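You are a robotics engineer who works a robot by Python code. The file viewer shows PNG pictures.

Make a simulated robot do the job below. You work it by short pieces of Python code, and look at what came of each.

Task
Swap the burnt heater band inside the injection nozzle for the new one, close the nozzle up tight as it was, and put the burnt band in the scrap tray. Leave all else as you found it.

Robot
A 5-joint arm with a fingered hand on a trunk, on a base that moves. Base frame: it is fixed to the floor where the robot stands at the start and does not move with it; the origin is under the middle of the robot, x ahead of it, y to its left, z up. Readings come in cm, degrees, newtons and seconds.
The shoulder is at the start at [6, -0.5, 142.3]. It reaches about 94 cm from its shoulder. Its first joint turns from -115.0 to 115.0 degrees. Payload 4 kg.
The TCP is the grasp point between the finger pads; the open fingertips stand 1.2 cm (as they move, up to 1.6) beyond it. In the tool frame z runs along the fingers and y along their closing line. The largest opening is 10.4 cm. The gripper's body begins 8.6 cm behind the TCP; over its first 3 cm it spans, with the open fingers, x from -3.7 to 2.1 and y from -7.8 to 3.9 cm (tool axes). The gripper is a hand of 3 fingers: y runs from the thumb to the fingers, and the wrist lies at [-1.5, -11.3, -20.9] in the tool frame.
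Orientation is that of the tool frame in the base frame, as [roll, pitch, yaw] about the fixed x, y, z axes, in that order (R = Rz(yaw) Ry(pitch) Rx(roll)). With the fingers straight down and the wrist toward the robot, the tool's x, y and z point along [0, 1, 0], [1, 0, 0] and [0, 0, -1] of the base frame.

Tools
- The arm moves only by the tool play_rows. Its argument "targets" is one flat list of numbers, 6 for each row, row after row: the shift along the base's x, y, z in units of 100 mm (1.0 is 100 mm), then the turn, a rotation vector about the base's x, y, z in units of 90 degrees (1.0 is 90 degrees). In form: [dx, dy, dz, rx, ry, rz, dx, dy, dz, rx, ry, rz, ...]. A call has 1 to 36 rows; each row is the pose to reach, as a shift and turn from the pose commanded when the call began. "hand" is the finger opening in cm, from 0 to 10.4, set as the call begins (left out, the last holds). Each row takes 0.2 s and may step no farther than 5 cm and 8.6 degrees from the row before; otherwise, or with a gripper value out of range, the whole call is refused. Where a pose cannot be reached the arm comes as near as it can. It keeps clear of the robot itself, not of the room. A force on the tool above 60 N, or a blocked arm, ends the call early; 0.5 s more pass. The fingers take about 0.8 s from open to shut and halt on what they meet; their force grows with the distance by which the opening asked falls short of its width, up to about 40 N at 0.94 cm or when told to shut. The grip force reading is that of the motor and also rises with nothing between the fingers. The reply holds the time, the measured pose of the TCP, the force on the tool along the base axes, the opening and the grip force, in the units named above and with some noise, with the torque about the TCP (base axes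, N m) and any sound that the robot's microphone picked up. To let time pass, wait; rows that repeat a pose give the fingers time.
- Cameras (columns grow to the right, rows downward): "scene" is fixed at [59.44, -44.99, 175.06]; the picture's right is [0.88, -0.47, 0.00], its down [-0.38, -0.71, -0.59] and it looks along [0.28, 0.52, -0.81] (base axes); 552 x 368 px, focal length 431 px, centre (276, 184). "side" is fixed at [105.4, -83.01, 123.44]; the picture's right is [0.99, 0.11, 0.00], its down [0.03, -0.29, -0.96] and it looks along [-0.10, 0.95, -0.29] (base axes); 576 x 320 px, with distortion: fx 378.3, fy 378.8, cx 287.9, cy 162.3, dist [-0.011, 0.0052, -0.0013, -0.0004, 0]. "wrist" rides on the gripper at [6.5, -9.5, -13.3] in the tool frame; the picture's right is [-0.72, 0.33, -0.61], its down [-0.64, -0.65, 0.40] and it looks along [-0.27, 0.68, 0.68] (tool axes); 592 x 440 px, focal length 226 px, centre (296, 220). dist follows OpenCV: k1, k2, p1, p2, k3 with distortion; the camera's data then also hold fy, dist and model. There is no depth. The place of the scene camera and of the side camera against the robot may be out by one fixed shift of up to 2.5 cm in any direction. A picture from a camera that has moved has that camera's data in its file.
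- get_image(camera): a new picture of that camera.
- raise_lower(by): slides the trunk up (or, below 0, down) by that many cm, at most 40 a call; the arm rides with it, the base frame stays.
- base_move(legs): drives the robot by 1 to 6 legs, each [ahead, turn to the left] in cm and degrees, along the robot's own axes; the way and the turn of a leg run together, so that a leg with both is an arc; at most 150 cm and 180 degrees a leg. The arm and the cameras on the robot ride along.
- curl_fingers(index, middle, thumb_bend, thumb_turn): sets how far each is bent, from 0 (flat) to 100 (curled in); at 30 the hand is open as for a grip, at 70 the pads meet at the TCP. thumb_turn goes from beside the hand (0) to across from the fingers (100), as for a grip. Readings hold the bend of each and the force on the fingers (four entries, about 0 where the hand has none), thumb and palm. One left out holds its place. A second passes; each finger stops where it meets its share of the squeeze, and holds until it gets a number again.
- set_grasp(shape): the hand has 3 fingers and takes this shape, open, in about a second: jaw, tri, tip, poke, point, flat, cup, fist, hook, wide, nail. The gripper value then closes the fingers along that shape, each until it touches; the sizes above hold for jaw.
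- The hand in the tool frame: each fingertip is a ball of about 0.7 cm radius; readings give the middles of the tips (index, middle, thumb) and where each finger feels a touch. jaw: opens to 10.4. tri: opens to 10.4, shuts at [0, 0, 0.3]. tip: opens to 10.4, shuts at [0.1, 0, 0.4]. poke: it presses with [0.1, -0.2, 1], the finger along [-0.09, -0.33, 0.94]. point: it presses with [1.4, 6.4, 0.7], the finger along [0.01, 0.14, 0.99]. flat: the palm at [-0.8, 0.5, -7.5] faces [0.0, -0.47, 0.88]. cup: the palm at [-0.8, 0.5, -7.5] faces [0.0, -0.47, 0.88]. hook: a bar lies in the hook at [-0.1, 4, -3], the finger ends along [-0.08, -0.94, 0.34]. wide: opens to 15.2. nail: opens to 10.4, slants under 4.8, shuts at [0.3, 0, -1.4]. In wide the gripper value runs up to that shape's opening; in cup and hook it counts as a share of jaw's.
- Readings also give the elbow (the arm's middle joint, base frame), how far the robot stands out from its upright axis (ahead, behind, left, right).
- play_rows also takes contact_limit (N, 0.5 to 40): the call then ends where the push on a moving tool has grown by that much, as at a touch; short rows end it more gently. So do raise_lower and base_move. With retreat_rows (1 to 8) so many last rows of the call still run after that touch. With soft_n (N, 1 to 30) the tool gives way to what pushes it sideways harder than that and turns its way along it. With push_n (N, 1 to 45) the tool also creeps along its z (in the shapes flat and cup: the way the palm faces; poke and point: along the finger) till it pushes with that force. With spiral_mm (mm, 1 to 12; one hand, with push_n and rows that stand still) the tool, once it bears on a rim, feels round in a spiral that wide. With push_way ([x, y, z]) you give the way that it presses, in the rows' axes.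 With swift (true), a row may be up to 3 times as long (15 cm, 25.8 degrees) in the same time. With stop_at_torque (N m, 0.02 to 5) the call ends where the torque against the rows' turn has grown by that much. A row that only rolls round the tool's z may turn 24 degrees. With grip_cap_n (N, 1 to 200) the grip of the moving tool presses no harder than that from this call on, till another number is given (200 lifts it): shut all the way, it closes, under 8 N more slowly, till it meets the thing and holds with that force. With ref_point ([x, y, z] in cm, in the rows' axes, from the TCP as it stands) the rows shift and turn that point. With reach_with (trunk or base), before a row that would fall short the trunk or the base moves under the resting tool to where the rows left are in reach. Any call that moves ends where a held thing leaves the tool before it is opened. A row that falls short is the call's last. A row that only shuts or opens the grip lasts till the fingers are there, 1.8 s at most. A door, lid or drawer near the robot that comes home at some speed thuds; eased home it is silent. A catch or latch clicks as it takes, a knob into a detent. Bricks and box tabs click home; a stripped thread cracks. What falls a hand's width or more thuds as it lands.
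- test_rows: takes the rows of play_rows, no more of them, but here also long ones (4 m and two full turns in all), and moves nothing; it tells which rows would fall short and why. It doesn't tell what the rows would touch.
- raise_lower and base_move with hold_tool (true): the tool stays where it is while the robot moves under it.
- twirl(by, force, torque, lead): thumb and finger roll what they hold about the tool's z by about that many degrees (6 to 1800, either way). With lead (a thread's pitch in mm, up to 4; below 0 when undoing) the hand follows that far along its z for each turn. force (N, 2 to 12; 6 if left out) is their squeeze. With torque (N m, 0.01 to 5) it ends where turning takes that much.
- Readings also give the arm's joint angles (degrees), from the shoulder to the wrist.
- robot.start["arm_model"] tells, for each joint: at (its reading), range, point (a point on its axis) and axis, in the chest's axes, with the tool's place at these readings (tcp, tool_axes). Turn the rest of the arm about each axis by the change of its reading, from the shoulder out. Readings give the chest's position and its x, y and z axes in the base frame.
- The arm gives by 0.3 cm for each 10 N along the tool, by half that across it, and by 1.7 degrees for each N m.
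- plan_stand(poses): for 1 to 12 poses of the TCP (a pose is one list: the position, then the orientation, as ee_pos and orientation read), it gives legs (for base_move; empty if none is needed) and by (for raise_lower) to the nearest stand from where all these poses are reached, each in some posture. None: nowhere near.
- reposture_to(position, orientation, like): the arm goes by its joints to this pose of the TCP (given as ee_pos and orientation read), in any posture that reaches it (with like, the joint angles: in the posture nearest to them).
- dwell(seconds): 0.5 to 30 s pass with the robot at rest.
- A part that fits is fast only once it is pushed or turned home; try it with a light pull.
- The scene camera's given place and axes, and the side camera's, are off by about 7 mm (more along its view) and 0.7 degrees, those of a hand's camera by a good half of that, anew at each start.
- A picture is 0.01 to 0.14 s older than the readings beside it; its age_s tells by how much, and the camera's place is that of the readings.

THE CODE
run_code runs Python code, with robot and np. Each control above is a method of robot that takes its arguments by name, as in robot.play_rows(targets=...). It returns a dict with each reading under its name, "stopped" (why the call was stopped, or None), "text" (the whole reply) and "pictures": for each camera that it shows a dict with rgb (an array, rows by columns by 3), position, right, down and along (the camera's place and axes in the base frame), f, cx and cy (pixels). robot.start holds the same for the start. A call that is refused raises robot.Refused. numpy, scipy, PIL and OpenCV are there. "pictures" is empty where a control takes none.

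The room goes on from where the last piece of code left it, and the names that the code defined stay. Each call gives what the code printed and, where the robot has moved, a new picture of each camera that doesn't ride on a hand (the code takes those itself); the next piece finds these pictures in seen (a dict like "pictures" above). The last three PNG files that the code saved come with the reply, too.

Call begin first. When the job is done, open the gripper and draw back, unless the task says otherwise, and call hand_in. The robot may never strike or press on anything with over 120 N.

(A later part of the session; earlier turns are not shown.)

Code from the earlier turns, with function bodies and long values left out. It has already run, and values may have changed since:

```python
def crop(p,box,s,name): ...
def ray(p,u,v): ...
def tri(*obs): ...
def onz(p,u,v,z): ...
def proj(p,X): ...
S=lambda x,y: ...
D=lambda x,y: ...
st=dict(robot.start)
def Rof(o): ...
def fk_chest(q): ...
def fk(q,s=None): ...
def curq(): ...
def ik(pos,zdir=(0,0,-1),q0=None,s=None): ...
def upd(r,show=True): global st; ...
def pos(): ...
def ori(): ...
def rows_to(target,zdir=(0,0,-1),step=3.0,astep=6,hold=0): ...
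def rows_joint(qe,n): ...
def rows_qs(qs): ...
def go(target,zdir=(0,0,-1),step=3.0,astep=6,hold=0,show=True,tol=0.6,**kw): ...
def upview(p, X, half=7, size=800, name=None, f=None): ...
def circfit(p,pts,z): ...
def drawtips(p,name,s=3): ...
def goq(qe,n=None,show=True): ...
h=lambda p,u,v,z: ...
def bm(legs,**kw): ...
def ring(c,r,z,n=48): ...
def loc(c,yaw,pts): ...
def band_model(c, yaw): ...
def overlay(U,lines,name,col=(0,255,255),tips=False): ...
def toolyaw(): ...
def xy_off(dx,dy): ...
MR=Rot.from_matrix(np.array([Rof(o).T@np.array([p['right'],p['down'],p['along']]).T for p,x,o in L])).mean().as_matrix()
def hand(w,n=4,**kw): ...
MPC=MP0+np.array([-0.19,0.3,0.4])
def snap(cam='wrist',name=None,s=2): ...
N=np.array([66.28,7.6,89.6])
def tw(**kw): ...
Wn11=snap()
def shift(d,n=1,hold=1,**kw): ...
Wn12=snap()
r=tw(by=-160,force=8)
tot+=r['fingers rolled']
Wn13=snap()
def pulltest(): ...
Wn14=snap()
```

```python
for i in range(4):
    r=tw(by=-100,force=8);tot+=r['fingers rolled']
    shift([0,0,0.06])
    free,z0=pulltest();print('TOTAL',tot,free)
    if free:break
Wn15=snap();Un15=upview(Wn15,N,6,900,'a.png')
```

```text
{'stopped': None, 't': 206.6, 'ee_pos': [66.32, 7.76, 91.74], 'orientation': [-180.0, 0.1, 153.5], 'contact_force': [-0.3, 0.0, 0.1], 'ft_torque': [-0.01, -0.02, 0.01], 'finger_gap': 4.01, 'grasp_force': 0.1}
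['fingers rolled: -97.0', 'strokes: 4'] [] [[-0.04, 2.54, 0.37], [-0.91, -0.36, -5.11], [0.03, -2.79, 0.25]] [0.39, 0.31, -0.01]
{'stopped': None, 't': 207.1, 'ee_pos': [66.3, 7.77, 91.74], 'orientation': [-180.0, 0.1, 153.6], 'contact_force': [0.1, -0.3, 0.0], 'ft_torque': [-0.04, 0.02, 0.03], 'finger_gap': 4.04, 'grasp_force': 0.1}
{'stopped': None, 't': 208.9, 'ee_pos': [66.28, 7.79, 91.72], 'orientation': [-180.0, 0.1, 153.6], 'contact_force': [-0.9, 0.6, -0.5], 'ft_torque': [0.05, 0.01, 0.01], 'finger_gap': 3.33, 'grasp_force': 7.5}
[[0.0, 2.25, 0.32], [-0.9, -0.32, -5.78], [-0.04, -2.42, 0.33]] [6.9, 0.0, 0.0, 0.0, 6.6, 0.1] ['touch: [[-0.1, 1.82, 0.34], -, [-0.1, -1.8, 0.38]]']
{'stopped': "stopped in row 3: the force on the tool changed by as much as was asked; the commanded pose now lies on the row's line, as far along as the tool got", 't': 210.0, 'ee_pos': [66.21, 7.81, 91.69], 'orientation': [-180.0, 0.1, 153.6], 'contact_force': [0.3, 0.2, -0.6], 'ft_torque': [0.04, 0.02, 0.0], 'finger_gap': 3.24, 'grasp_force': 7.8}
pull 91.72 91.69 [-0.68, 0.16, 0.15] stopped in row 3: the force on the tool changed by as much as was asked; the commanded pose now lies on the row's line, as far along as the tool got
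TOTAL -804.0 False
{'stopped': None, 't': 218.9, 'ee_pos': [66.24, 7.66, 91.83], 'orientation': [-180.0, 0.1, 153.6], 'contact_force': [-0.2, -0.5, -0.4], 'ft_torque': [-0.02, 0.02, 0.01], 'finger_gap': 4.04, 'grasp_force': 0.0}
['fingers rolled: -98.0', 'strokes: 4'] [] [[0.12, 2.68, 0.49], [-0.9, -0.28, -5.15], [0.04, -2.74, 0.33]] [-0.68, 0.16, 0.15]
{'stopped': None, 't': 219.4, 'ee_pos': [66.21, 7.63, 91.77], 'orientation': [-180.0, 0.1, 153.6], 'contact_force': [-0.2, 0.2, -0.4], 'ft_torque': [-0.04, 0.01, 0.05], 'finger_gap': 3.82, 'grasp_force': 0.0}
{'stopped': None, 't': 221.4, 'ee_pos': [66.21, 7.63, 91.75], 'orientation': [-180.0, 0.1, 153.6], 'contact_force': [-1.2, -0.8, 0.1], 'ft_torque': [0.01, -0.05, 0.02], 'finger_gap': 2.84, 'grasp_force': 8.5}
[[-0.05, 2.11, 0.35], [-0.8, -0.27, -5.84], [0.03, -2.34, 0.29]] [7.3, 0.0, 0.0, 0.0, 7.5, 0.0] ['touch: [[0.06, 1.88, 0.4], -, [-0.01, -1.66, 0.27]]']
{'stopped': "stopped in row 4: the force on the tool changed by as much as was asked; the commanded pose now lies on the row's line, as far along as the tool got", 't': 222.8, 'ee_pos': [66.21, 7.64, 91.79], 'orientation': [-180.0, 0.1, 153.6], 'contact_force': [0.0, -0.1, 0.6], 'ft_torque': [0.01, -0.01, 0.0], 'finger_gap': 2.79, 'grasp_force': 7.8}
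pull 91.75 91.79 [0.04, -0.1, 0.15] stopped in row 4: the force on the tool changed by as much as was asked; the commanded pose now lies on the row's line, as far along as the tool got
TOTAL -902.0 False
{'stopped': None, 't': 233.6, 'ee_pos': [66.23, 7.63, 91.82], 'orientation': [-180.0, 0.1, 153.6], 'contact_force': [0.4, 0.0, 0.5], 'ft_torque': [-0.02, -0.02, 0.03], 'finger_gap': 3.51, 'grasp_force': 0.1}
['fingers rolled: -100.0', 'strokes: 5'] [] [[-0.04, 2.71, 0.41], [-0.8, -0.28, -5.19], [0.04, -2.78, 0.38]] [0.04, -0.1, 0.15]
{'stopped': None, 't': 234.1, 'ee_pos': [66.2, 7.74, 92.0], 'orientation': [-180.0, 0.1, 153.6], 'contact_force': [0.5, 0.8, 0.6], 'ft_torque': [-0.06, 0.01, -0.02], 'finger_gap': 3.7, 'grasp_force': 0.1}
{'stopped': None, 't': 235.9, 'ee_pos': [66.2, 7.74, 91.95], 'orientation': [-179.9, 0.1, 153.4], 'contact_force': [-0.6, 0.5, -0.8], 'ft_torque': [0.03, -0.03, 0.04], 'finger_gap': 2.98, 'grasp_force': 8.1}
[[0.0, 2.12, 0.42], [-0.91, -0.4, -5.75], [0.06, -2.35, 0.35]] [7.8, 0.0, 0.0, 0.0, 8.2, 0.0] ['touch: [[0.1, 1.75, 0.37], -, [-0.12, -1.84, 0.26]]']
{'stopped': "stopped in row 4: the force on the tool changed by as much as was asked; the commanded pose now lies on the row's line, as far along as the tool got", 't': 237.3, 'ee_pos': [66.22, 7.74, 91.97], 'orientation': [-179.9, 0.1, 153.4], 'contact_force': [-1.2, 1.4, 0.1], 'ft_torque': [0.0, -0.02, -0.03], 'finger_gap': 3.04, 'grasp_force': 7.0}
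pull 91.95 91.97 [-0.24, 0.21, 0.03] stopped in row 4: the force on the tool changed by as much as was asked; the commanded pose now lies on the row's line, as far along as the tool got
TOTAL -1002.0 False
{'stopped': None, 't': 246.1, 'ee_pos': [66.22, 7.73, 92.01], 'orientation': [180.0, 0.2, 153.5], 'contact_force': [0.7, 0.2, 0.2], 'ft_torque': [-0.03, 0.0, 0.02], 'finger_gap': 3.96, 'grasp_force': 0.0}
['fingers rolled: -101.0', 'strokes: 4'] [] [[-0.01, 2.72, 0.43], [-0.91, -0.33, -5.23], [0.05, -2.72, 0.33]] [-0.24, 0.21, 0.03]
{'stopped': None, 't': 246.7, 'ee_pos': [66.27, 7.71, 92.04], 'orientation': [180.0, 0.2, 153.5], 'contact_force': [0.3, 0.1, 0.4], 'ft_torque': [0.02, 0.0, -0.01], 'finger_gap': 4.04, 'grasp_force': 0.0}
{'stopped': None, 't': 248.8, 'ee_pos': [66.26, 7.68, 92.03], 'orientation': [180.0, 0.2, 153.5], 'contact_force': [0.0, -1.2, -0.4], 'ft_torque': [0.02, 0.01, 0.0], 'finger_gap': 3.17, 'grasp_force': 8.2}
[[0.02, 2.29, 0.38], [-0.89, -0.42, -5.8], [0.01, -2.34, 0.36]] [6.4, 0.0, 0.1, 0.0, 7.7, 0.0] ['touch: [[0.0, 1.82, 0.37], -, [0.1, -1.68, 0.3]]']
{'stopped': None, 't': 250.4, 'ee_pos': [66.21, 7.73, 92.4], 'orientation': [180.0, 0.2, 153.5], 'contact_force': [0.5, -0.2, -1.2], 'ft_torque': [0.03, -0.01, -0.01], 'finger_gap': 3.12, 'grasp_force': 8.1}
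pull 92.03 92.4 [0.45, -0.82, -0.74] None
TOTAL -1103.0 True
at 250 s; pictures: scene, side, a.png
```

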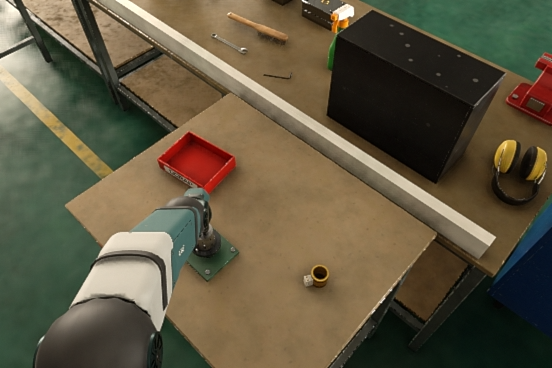

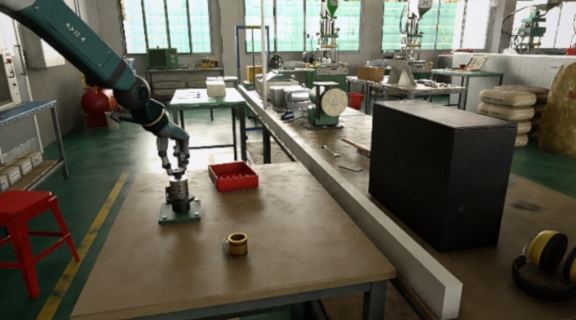

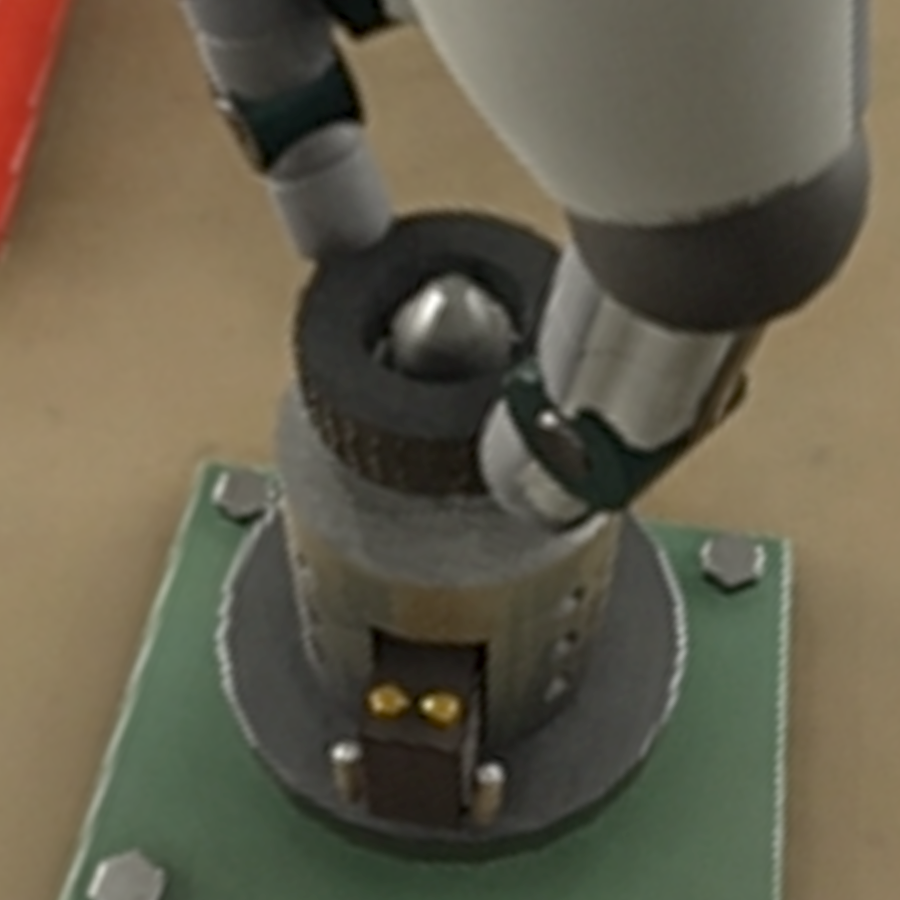

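```python
r=shift([0,0,3.5],n=10,hold=2,contact_limit=3)
Wn16=snap();Un16=upview(Wn16,N+[0,0,2.5],6,900,'a.png');print(st['touch'],st.get('mean force'))
Sd=snap('side');crop(Sd,(140,140,220,230),10,'c.png')
```

```text
{'stopped': None, 't': 253.2, 'ee_pos': [66.16, 7.67, 96.09], 'orientation': [180.0, 0.2, 153.5], 'contact_force': [0.0, 0.0, -0.4], 'ft_torque': [0.01, 0.01, 0.03], 'finger_gap': 3.13, 'grasp_force': 7.6}
[[0.03, 1.75, 0.39], None, [0.11, -1.76, 0.27]] [0.06, -0.12, -0.51]
at 253 s; pictures: scene, side, a.png, c.png
```

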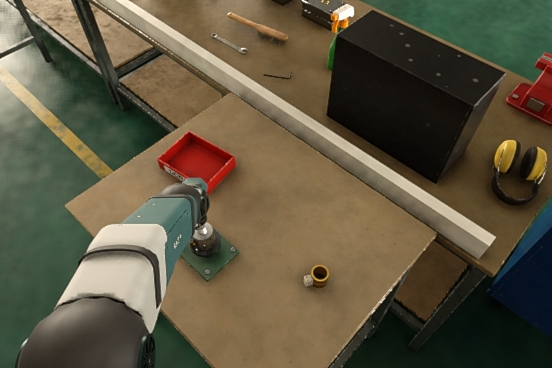

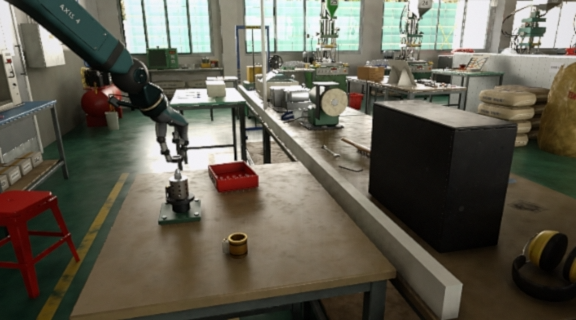

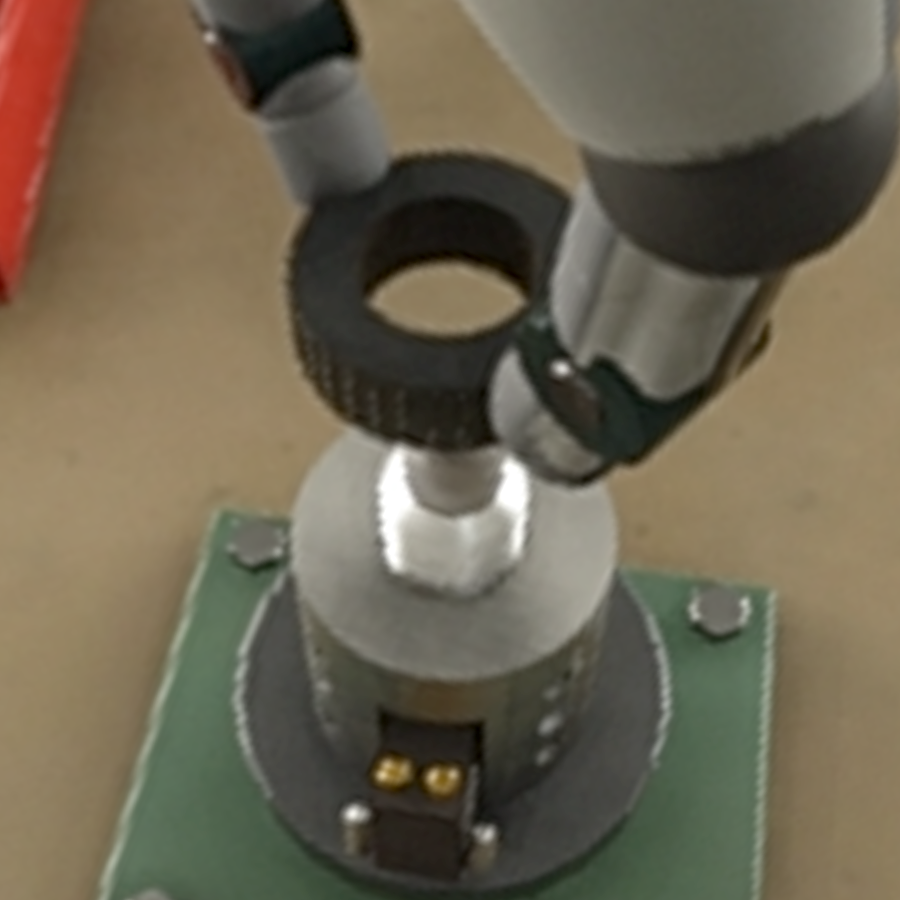

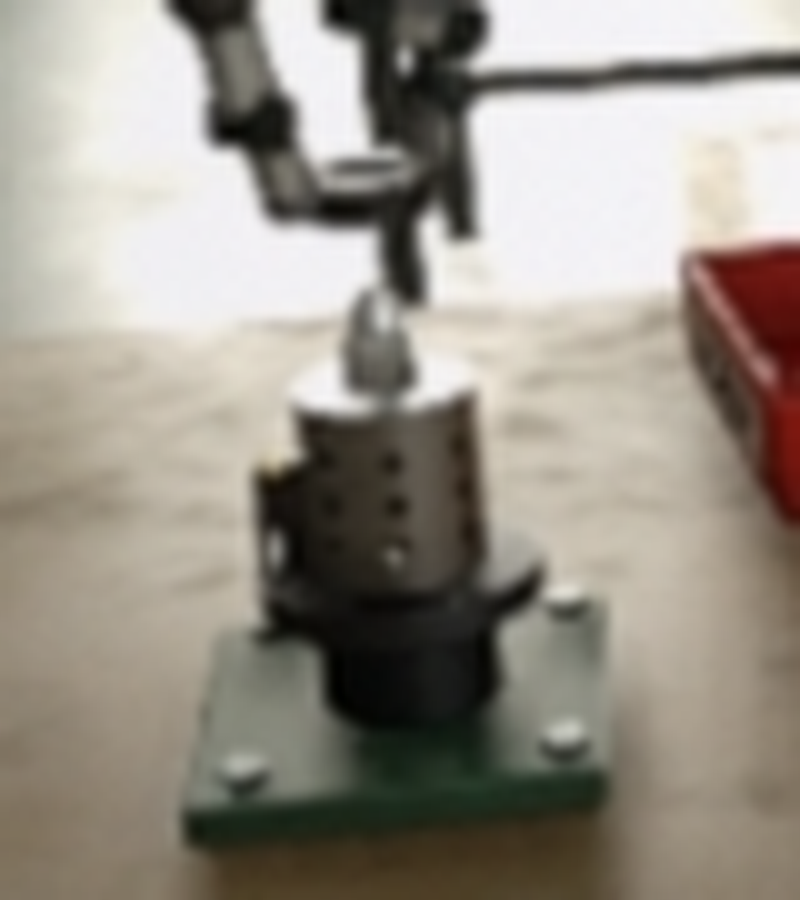

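```python
go((67,-1,97));go((68,-10,94));go((68,-10,83),hold=1)
r=go((68,-10,80.8),step=0.12,contact_limit=2)
r=upd(robot.dwell(seconds=0.6));print(st.get('mean force'),st['touch'],st['finger forces'])
Wc0=snap();Uc0=upview(Wc0,Wc0['tcp']+[0,0,-0.5],5,900,'a.png')
```

```text
{'stopped': None, 't': 254.4, 'ee_pos': [66.98, -0.88, 96.9], 'orientation': [179.9, 0.1, 149.4], 'contact_force': [0.4, -0.6, -0.4], 'ft_torque': [-0.05, 0.01, 0.0], 'finger_gap': 3.12, 'grasp_force': 7.7}
{'stopped': None, 't': 255.9, 'ee_pos': [68.11, -10.03, 94.19], 'orientation': [-179.8, 0.0, 143.8], 'contact_force': [-0.3, 0.3, -1.5], 'ft_torque': [0.04, 0.01, 0.0], 'finger_gap': 3.19, 'grasp_force': 7.5}
{'stopped': None, 't': 257.3, 'ee_pos': [67.88, -10.15, 82.98], 'orientation': [179.7, 0.0, 143.8], 'contact_force': [0.1, -0.5, -1.3], 'ft_torque': [-0.01, 0.01, 0.0], 'finger_gap': 3.19, 'grasp_force': 8.1}
{'stopped': "stopped in row 16: the force on the tool changed by as much as was asked; the commanded pose now lies on the row's line, as far along as the tool got", 't': 261.0, 'ee_pos': [68.11, -9.9, 81.36], 'orientation': [179.7, 0.0, 143.7], 'contact_force': [0.1, -0.3, 0.9], 'ft_torque': [-0.05, 0.01, -0.02], 'finger_gap': 3.19, 'grasp_force': 8.3}
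{'stopped': None, 't': 261.6, 'ee_pos': [68.11, -9.91, 81.36], 'orientation': [179.7, 0.0, 143.7], 'contact_force': [1.1, -0.7, 1.1], 'ft_torque': [0.0, -0.01, 0.04], 'finger_gap': 3.19, 'grasp_force': 7.5}
[0.06, -0.21, 0.9] [[-0.03, 1.77, 0.28], None, [0.04, -1.62, 0.29]] [7.1, 0.0, 0.0, 0.1, 7.1, 0.1]
at 262 s; pictures: scene, side, a.png
```

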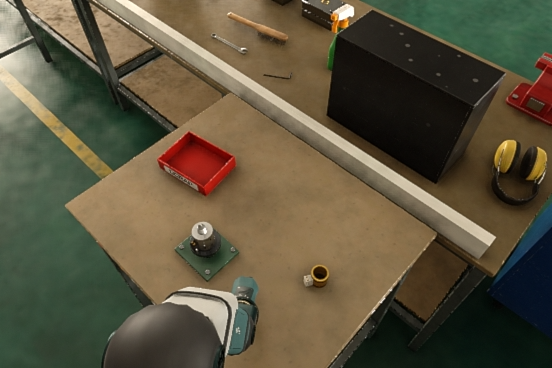

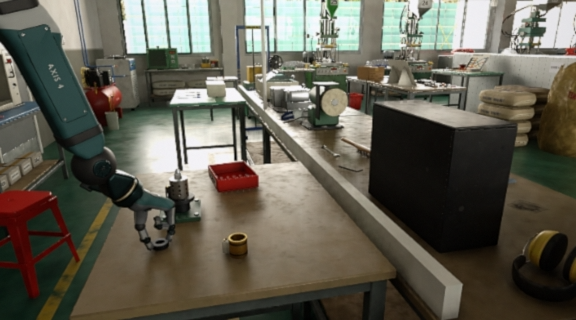

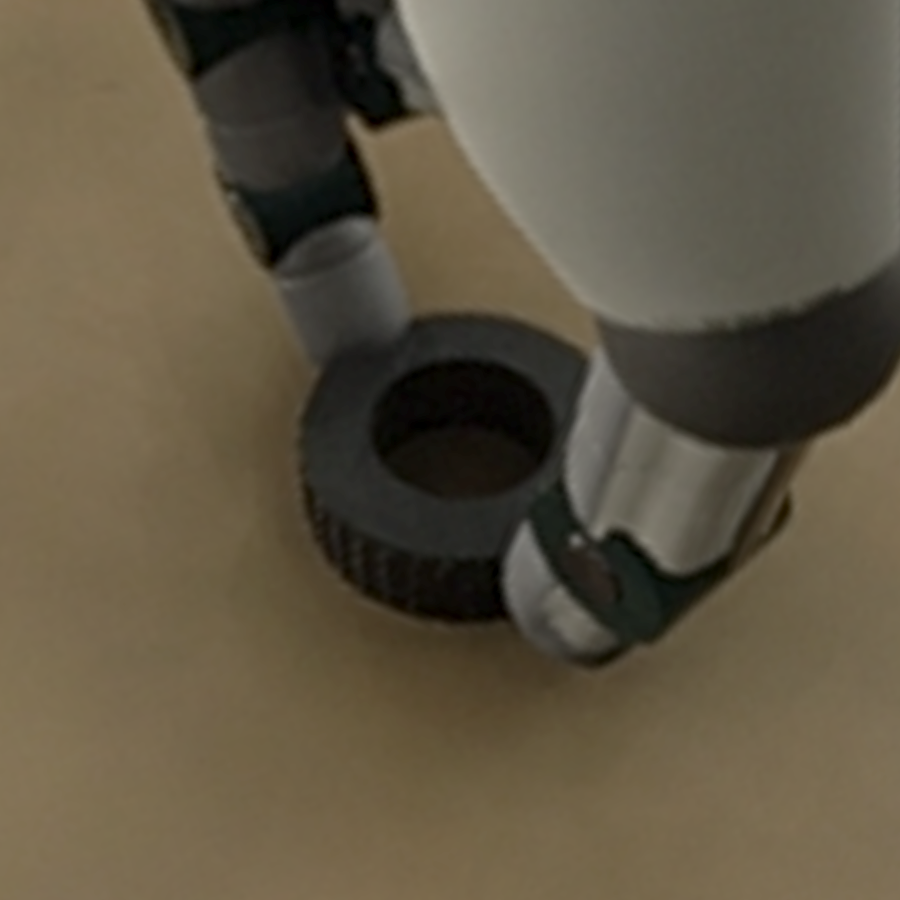

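```python
PC=pos().copy()
hand(3.9);hand(5)
Wc1=snap();Uc1=upview(Wc1,Wc1['tcp']+[0,0,-0.5],5,900,'a.png')
go(PC+[0,0,4]);go(PC+[0,0,16])
r=upd(robot.set_grasp(shape='jaw'));hand(6.5)
AX=np.array([66.25,7.67])
go((*AX,97))
t=AX+xy_off(0.25,0);print(t)
go((*t,92));go((*t,89.2),step=0.7,hold=2,contact_limit=4)
Ws0=snap();Us0=upview(Ws0,(*AX,88),6,900,'b.png')
```

```text
{'stopped': None, 't': 263.1, 'ee_pos': [68.11, -9.9, 81.34], 'orientation': [179.7, 0.0, 143.7], 'contact_force': [0.1, -0.6, -0.5], 'ft_torque': [0.02, 0.01, 0.03], 'finger_gap': 4.0, 'grasp_force': 0.0}
[[0.0, 2.55, 0.34], [-0.94, -0.37, -4.76], [0.04, -2.82, 0.3]] [0.0, 0.0, 0.1, 0.0, 0.0, 0.1] []
{'stopped': None, 't': 264.4, 'ee_pos': [68.11, -9.9, 81.34], 'orientation': [179.7, 0.0, 143.7], 'contact_force': [-0.8, 0.2, -0.3], 'ft_torque': [0.01, -0.01, 0.0], 'finger_gap': 4.86, 'grasp_force': 0.1}
[[-0.05, 3.23, 0.38], [-0.88, -0.43, -4.75], [-0.06, -3.23, 0.32]] [0.0, 0.0, 0.1, 0.0, 0.1, 0.1] []
{'stopped': None, 't': 265.1, 'ee_pos': [68.02, -9.84, 85.48], 'orientation': [-179.9, 0.0, 143.7], 'contact_force': [-0.8, 0.0, 0.1], 'ft_torque': [0.04, -0.02, -0.03], 'finger_gap': 4.86, 'grasp_force': 0.0}
{'stopped': None, 't': 266.4, 'ee_pos': [68.2, -10.03, 97.3], 'orientation': [-179.8, 0.1, 143.7], 'contact_force': [0.4, -0.6, 0.2], 'ft_torque': [-0.03, -0.04, -0.03], 'finger_gap': 4.86, 'grasp_force': 0.0}
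{'stopped': None, 't': 267.3, 'ee_pos': [68.21, -10.0, 97.26], 'orientation': [-179.8, 0.1, 143.7], 'contact_force': [0.3, -0.7, 0.0], 'ft_torque': [0.01, 0.04, -0.03], 'finger_gap': 9.81, 'grasp_force': 0.1}
{'stopped': None, 't': 269.0, 'ee_pos': [68.21, -10.01, 97.26], 'orientation': [-179.8, 0.1, 143.7], 'contact_force': [0.3, 0.1, -0.5], 'ft_torque': [0.0, -0.01, 0.01], 'finger_gap': 6.55, 'grasp_force': 0.1}
[[0.58, 3.92, 0.43], [-1.06, 4.05, 0.46], [0.05, -4.03, 0.25]] [0.1, 0.1, 0.1, 0.0, 0.0, 0.0] []
{'stopped': None, 't': 270.8, 'ee_pos': [66.2, 7.49, 97.19], 'orientation': [-180.0, -0.1, 153.2], 'contact_force': [0.1, 0.1, -0.1], 'ft_torque': [0.01, 0.01, 0.03], 'finger_gap': 6.55, 'grasp_force': 0.0}
[66.02685355  7.78271939]
{'stopped': None, 't': 271.7, 'ee_pos': [65.94, 7.86, 91.93], 'orientation': [-180.0, 0.1, 153.8], 'contact_force': [-0.3, -0.5, -0.4], 'ft_torque': [-0.04, -0.03, 0.0], 'finger_gap': 6.55, 'grasp_force': 0.0}
{'stopped': None, 't': 273.4, 'ee_pos': [66.16, 7.88, 89.08], 'orientation': [-180.0, 0.1, 153.8], 'contact_force': [-0.2, 0.4, 0.8], 'ft_torque': [-0.01, 0.02, -0.01], 'finger_gap': 6.55, 'grasp_force': 0.0}
at 273 s; pictures: scene, side, a.png, b.png
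```

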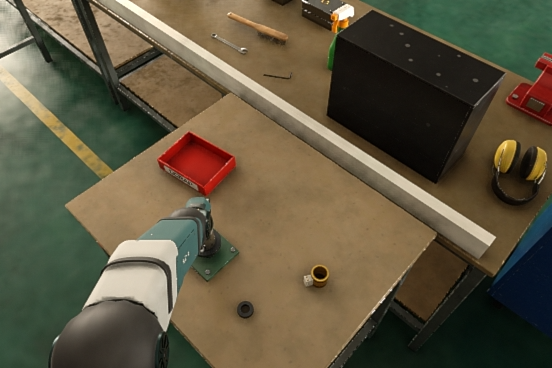

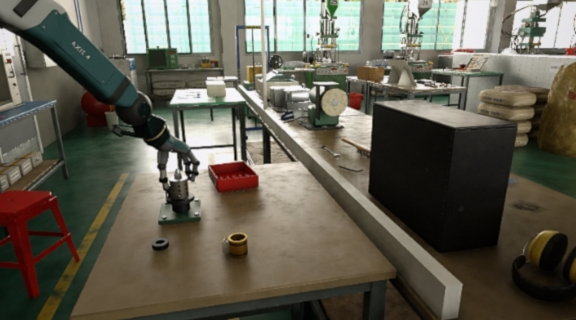

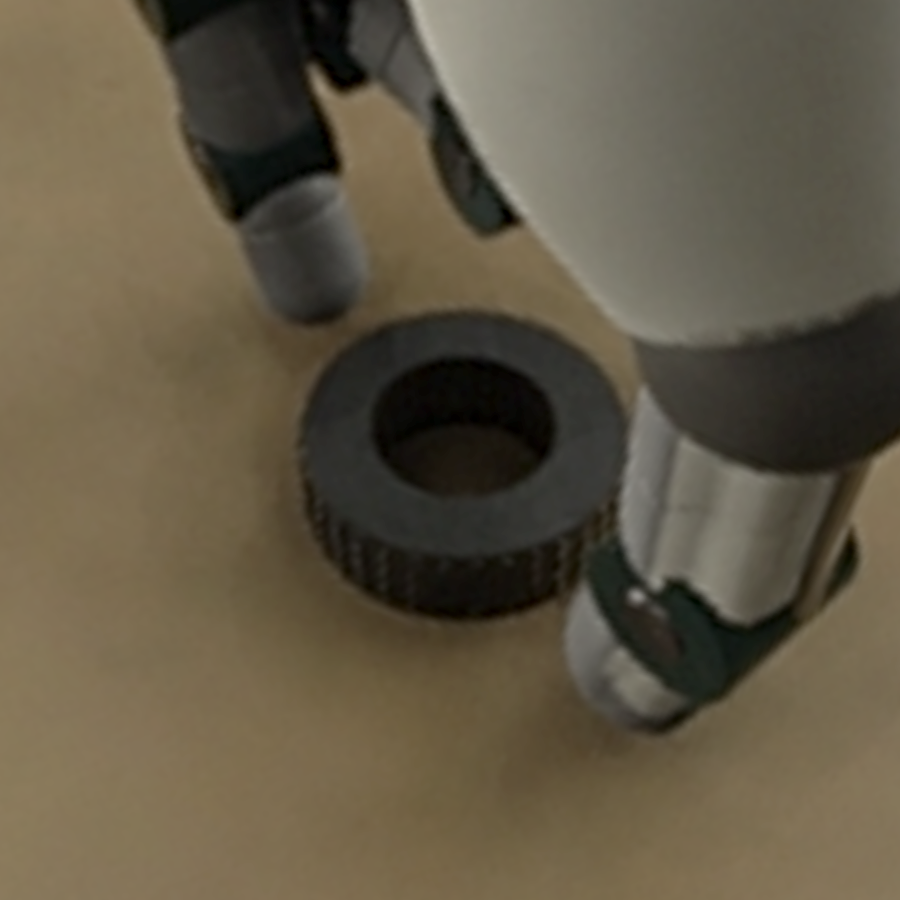

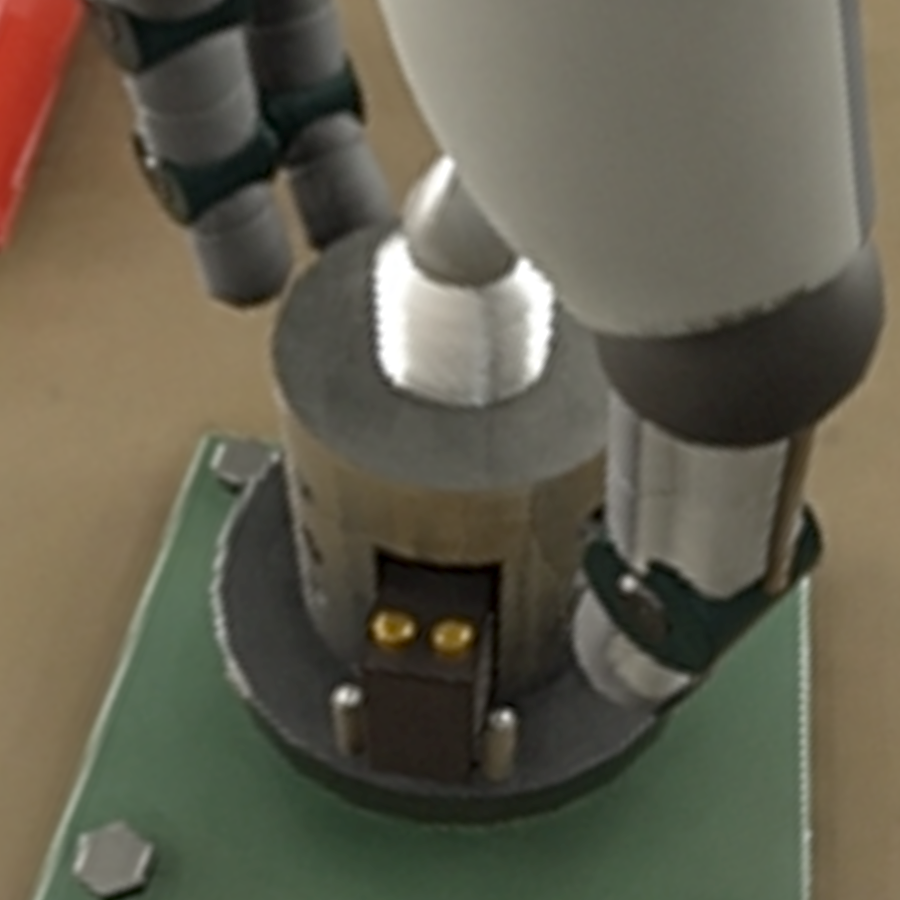

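```python
TH=np.array([[0,1,0],[1,0,0],[0,0,-1.]])
def hcam(p):
    q=dict(p);q['position']=TH@MPC;q['right'],q['down'],q['along']=(TH@MR).T;return q
def hview(p,name=None,c=(0,0,-1.5),half=5):
    return upview(hcam(p),c,half,900,name)
def h2w(p,X): return p['tcp']+p['R']@TH.T@np.array(X)
hand(5.2)
hand(0,n=8,grip_cap_n=6);print(st.get('mean force'))
hand(0,n=4,grip_cap_n=12);print(st.get('mean force'))
Ws1=snap();Hs1=hview(Ws1,'a.png');PS=pos().copy()
```

```text
{'stopped': None, 't': 274.9, 'ee_pos': [66.17, 7.88, 89.09], 'orientation': [179.9, 0.1, 153.8], 'contact_force': [0.1, -0.8, -0.4], 'ft_torque': [-0.02, 0.02, 0.03], 'finger_gap': 5.18, 'grasp_force': 0.0}
[[0.61, 3.31, 0.4], [-1.07, 3.3, 0.44], [0.02, -3.45, 0.29]] [0.0, 0.1, 0.0, 0.1, 0.0, 0.1] []
{'stopped': None, 't': 277.4, 'ee_pos': [66.18, 7.88, 89.05], 'orientation': [179.9, 0.1, 153.8], 'contact_force': [-0.1, -0.4, 0.5], 'ft_torque': [0.04, -0.01, 0.01], 'finger_gap': 4.05, 'grasp_force': 6.6}
[[0.61, 2.54, 0.41], [-1.07, 2.62, 0.36], [-0.03, -2.89, 0.26]] [3.4, 2.3, 0.1, 0.1, 5.6, 0.0] ['touch: [[0.44, 2.09, 0.43], [-1.03, 2.08, 0.43], [0.04, -2.28, 0.3]]']
[-0.08, 0.02, -0.05]
{'stopped': None, 't': 278.2, 'ee_pos': [66.18, 7.89, 89.06], 'orientation': [179.9, 0.1, 153.8], 'contact_force': [0.6, -0.4, 0.0], 'ft_torque': [-0.01, 0.0, -0.01], 'finger_gap': 3.86, 'grasp_force': 12.0}
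[[0.52, 2.51, 0.39], [-1.07, 2.62, 0.36], [-0.03, -2.76, 0.34]] [6.8, 4.5, 0.0, 0.0, 11.5, 0.1] ['touch: [[0.52, 2.1, 0.4], [-1.15, 2.07, 0.37], [0.06, -2.29, 0.3]]']
[0.15, 0.0, -0.07]
at 278 s; pictures: scene, side, a.png
```

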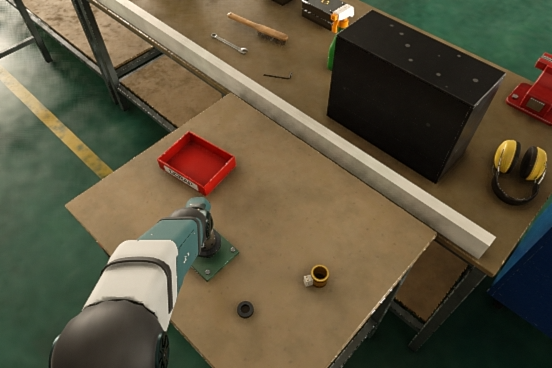

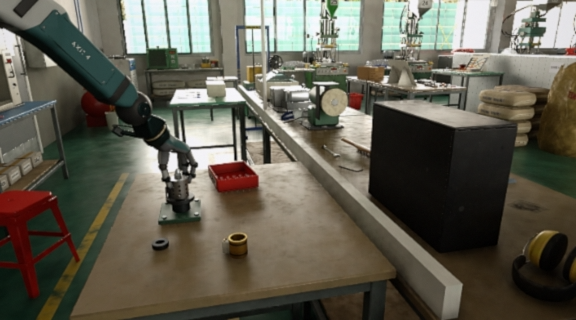

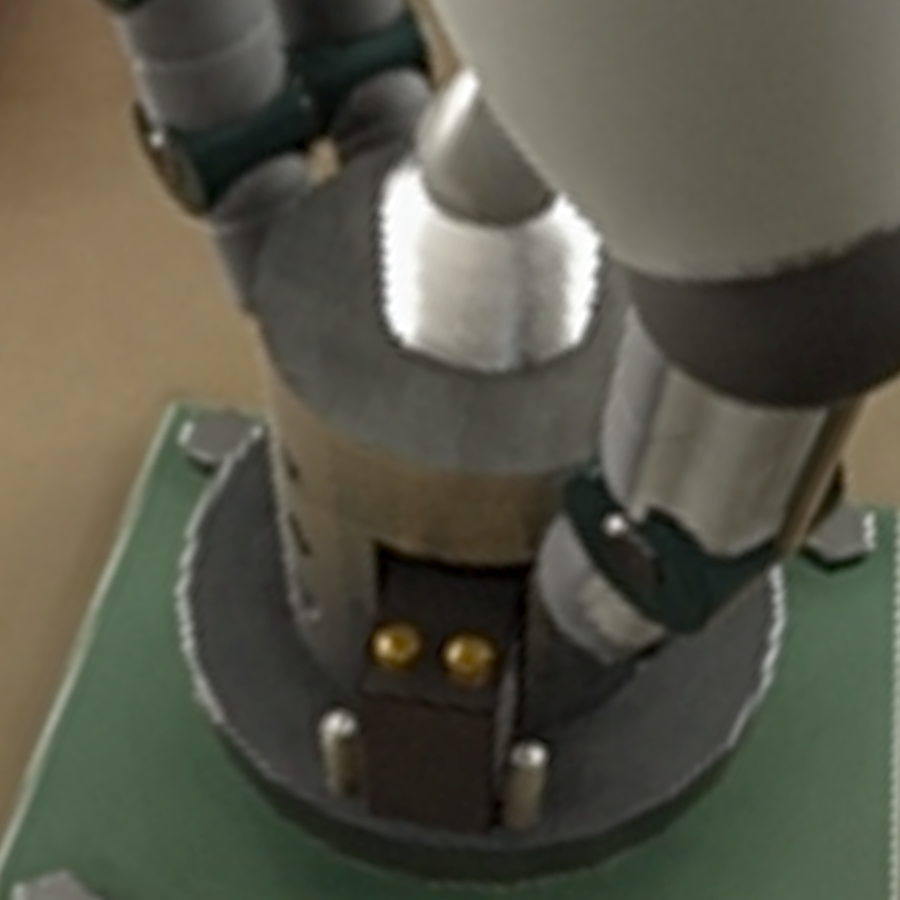

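```python
r=shift([0,0,2],n=8,hold=2,contact_limit=4);print(st.get('mean force'))
assert not r['stopped']
Ws2=snap();Hs2=hview(Ws2,'a.png')
r=shift([0,0,7.5],n=15,hold=2,contact_limit=4);print(st.get('mean force'))
Ws3=snap();Hs3=hview(Ws3,'b.png');Us3=upview(Ws3,(*AX,90),7,900,'c.png')
```

```text
{'stopped': None, 't': 280.5, 'ee_pos': [66.02, 7.83, 91.15], 'orientation': [-180.0, 0.1, 153.8], 'contact_force': [-1.1, 0.1, -1.6], 'ft_torque': [-0.01, 0.01, -0.03], 'finger_gap': 3.85, 'grasp_force': 11.7}
[-0.14, 0.04, -1.31]
{'stopped': None, 't': 284.1, 'ee_pos': [66.07, 7.77, 98.57], 'orientation': [-180.0, 0.1, 153.8], 'contact_force': [0.4, -0.4, -0.7], 'ft_torque': [0.01, 0.02, 0.02], 'finger_gap': 3.79, 'grasp_force': 11.9}
[0.03, -0.24, -1.56]
at 284 s; pictures: scene, side, a.png, b.png, c.png
```

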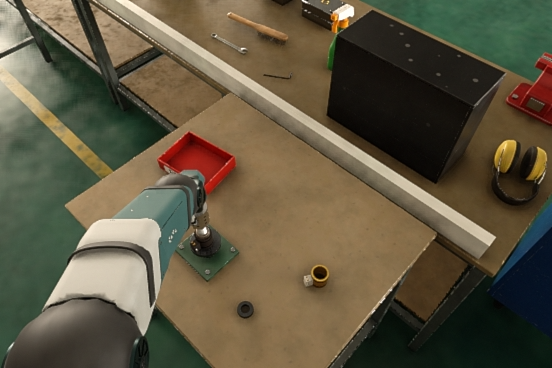

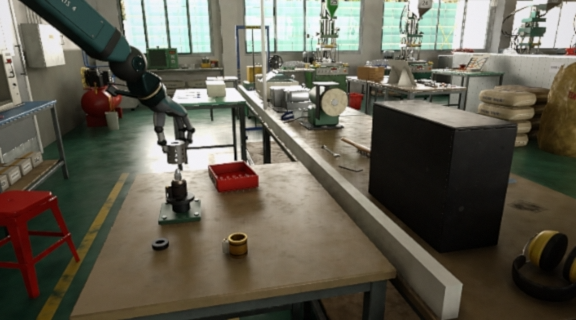

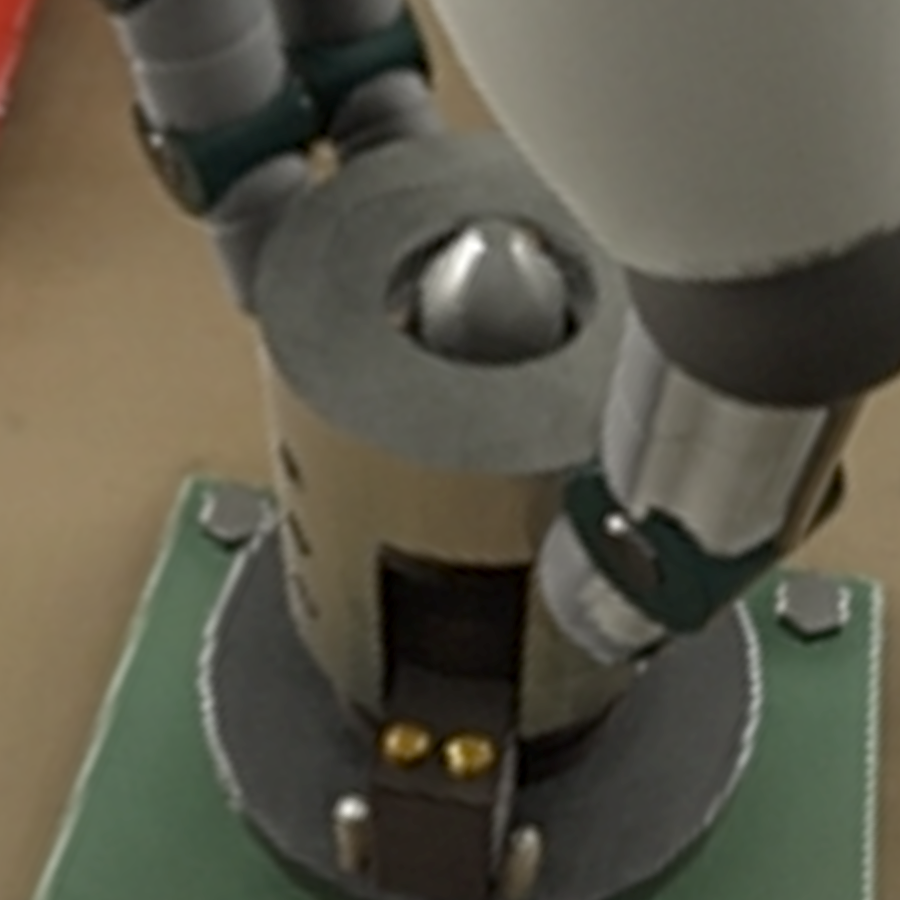

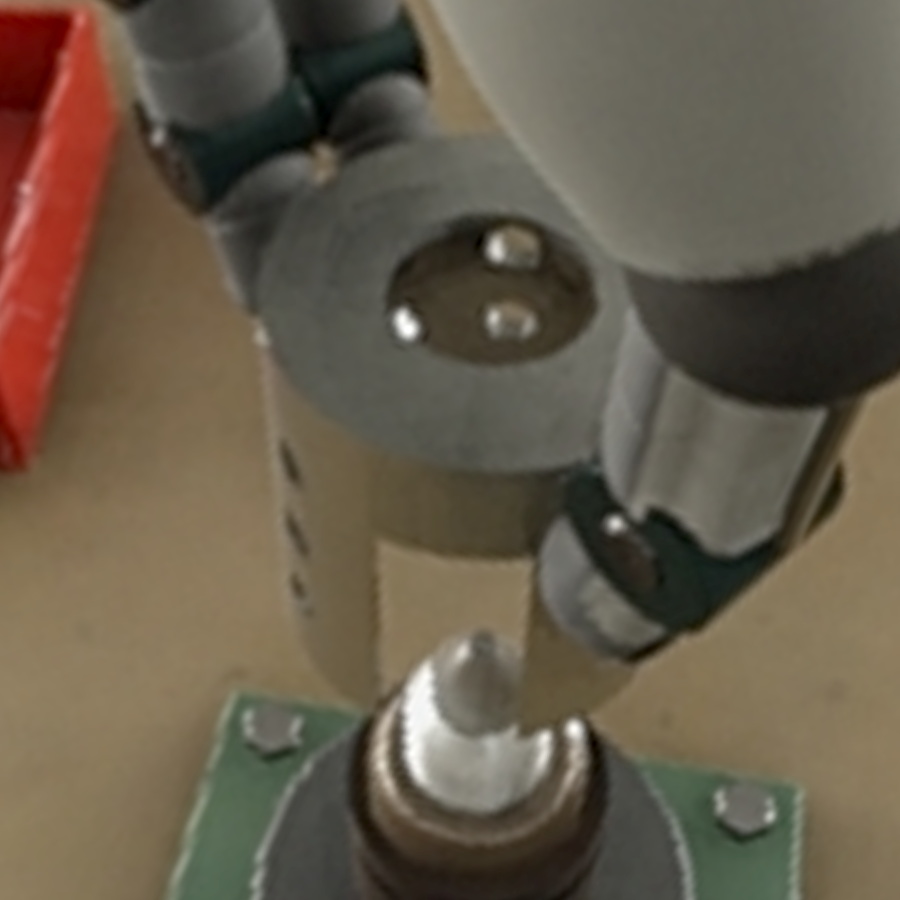

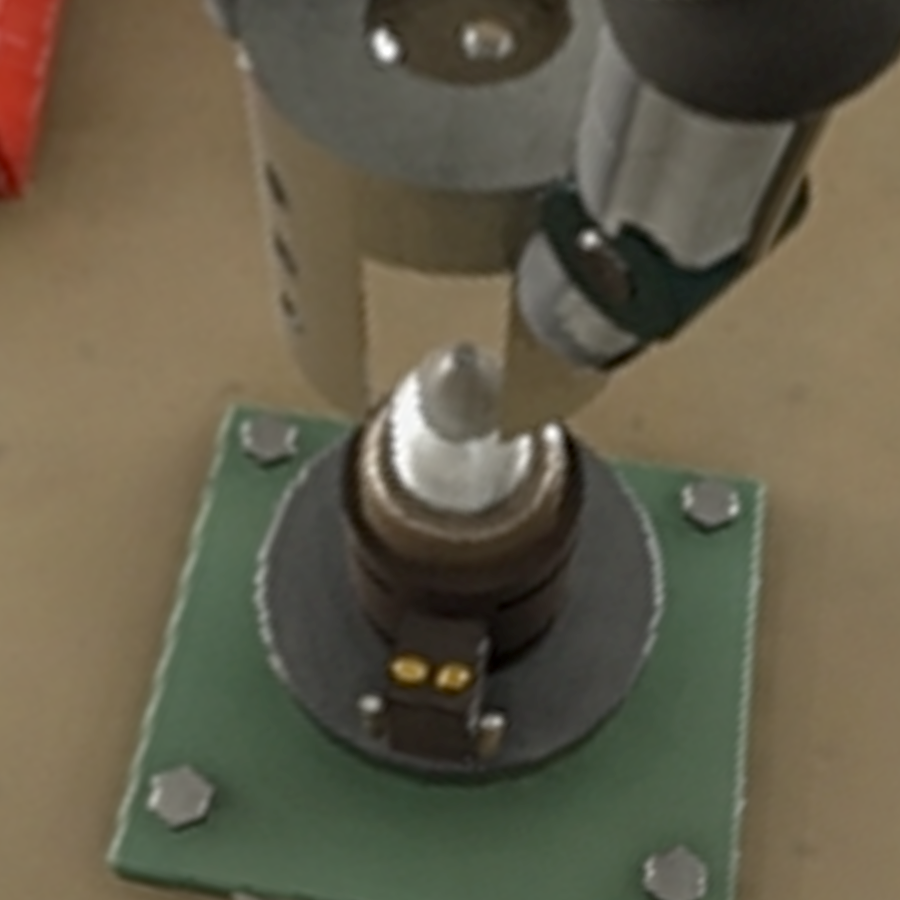

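```python
go((78,-3.5,99));go((78,-3.5,85.3),hold=1)
r=go((78,-3.5,83.4),step=0.12,contact_limit=3)
r=upd(robot.dwell(seconds=0.6));print(st.get('mean force'),st['touch'],st['finger forces'])
assert st['mean force'][2]>-0.6
PA=pos().copy()
Wa0=snap();Ha0=hview(Wa0,'a.png')
hand(5.0);hand(6.5)
Wa1=snap();Ha1=hview(Wa1,'b.png')
```

```text
{'stopped': None, 't': 286.5, 'ee_pos': [78.16, -3.49, 99.11], 'orientation': [-180.0, -0.2, 139.8], 'contact_force': [0.9, 1.3, -0.5], 'ft_torque': [0.02, 0.03, -0.02], 'finger_gap': 3.79, 'grasp_force': 12.3}
{'stopped': None, 't': 288.2, 'ee_pos': [78.01, -3.41, 85.23], 'orientation': [180.0, 0.2, 140.5], 'contact_force': [-0.1, 0.4, -1.7], 'ft_torque': [0.01, 0.02, 0.02], 'finger_gap': 3.8, 'grasp_force': 11.9}
{'stopped': "stopped in row 14: the force on the tool changed by as much as was asked; the commanded pose now lies on the row's line, as far along as the tool got", 't': 291.5, 'ee_pos': [77.89, -3.56, 84.07], 'orientation': [180.0, 0.0, 140.1], 'contact_force': [-0.7, 0.6, 0.8], 'ft_torque': [0.04, -0.04, 0.01], 'finger_gap': 3.8, 'grasp_force': 12.1}
{'stopped': None, 't': 292.1, 'ee_pos': [77.89, -3.56, 84.07], 'orientation': [179.9, 0.1, 140.2], 'contact_force': [0.0, 0.8, 0.5], 'ft_torque': [0.0, -0.03, 0.01], 'finger_gap': 3.8, 'grasp_force': 11.8}
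[-0.19, 0.28, 0.64] [[0.38, 2.01, 0.35], [-1.02, 2.18, 0.38], [-0.1, -2.24, 0.29]] [6.9, 5.2, 0.1, 0.0, 11.9, 0.0]
{'stopped': None, 't': 293.6, 'ee_pos': [77.88, -3.55, 84.05], 'orientation': [-179.9, 0.0, 140.1], 'contact_force': [0.0, 0.5, -0.6], 'ft_torque': [0.0, -0.01, 0.02], 'finger_gap': 5.02, 'grasp_force': 0.0}
[[0.59, 3.21, 0.41], [-1.06, 3.25, 0.38], [0.0, -3.28, 0.33]] [0.0, 0.0, 0.0, 0.0, 0.0, 0.1] []
{'stopped': None, 't': 295.1, 'ee_pos': [77.88, -3.56, 84.05], 'orientation': [-179.9, 0.0, 140.1], 'contact_force': [-0.5, -0.3, 0.1], 'ft_torque': [0.0, -0.03, 0.0], 'finger_gap': 6.29, 'grasp_force': 0.1}
[[0.56, 3.87, 0.47], [-1.09, 3.91, 0.41], [-0.02, -4.01, 0.34]] [0.0, 0.1, 0.0, 0.0, 0.0, 0.0] []
at 295 s; pictures: scene, side, a.png, b.png
```

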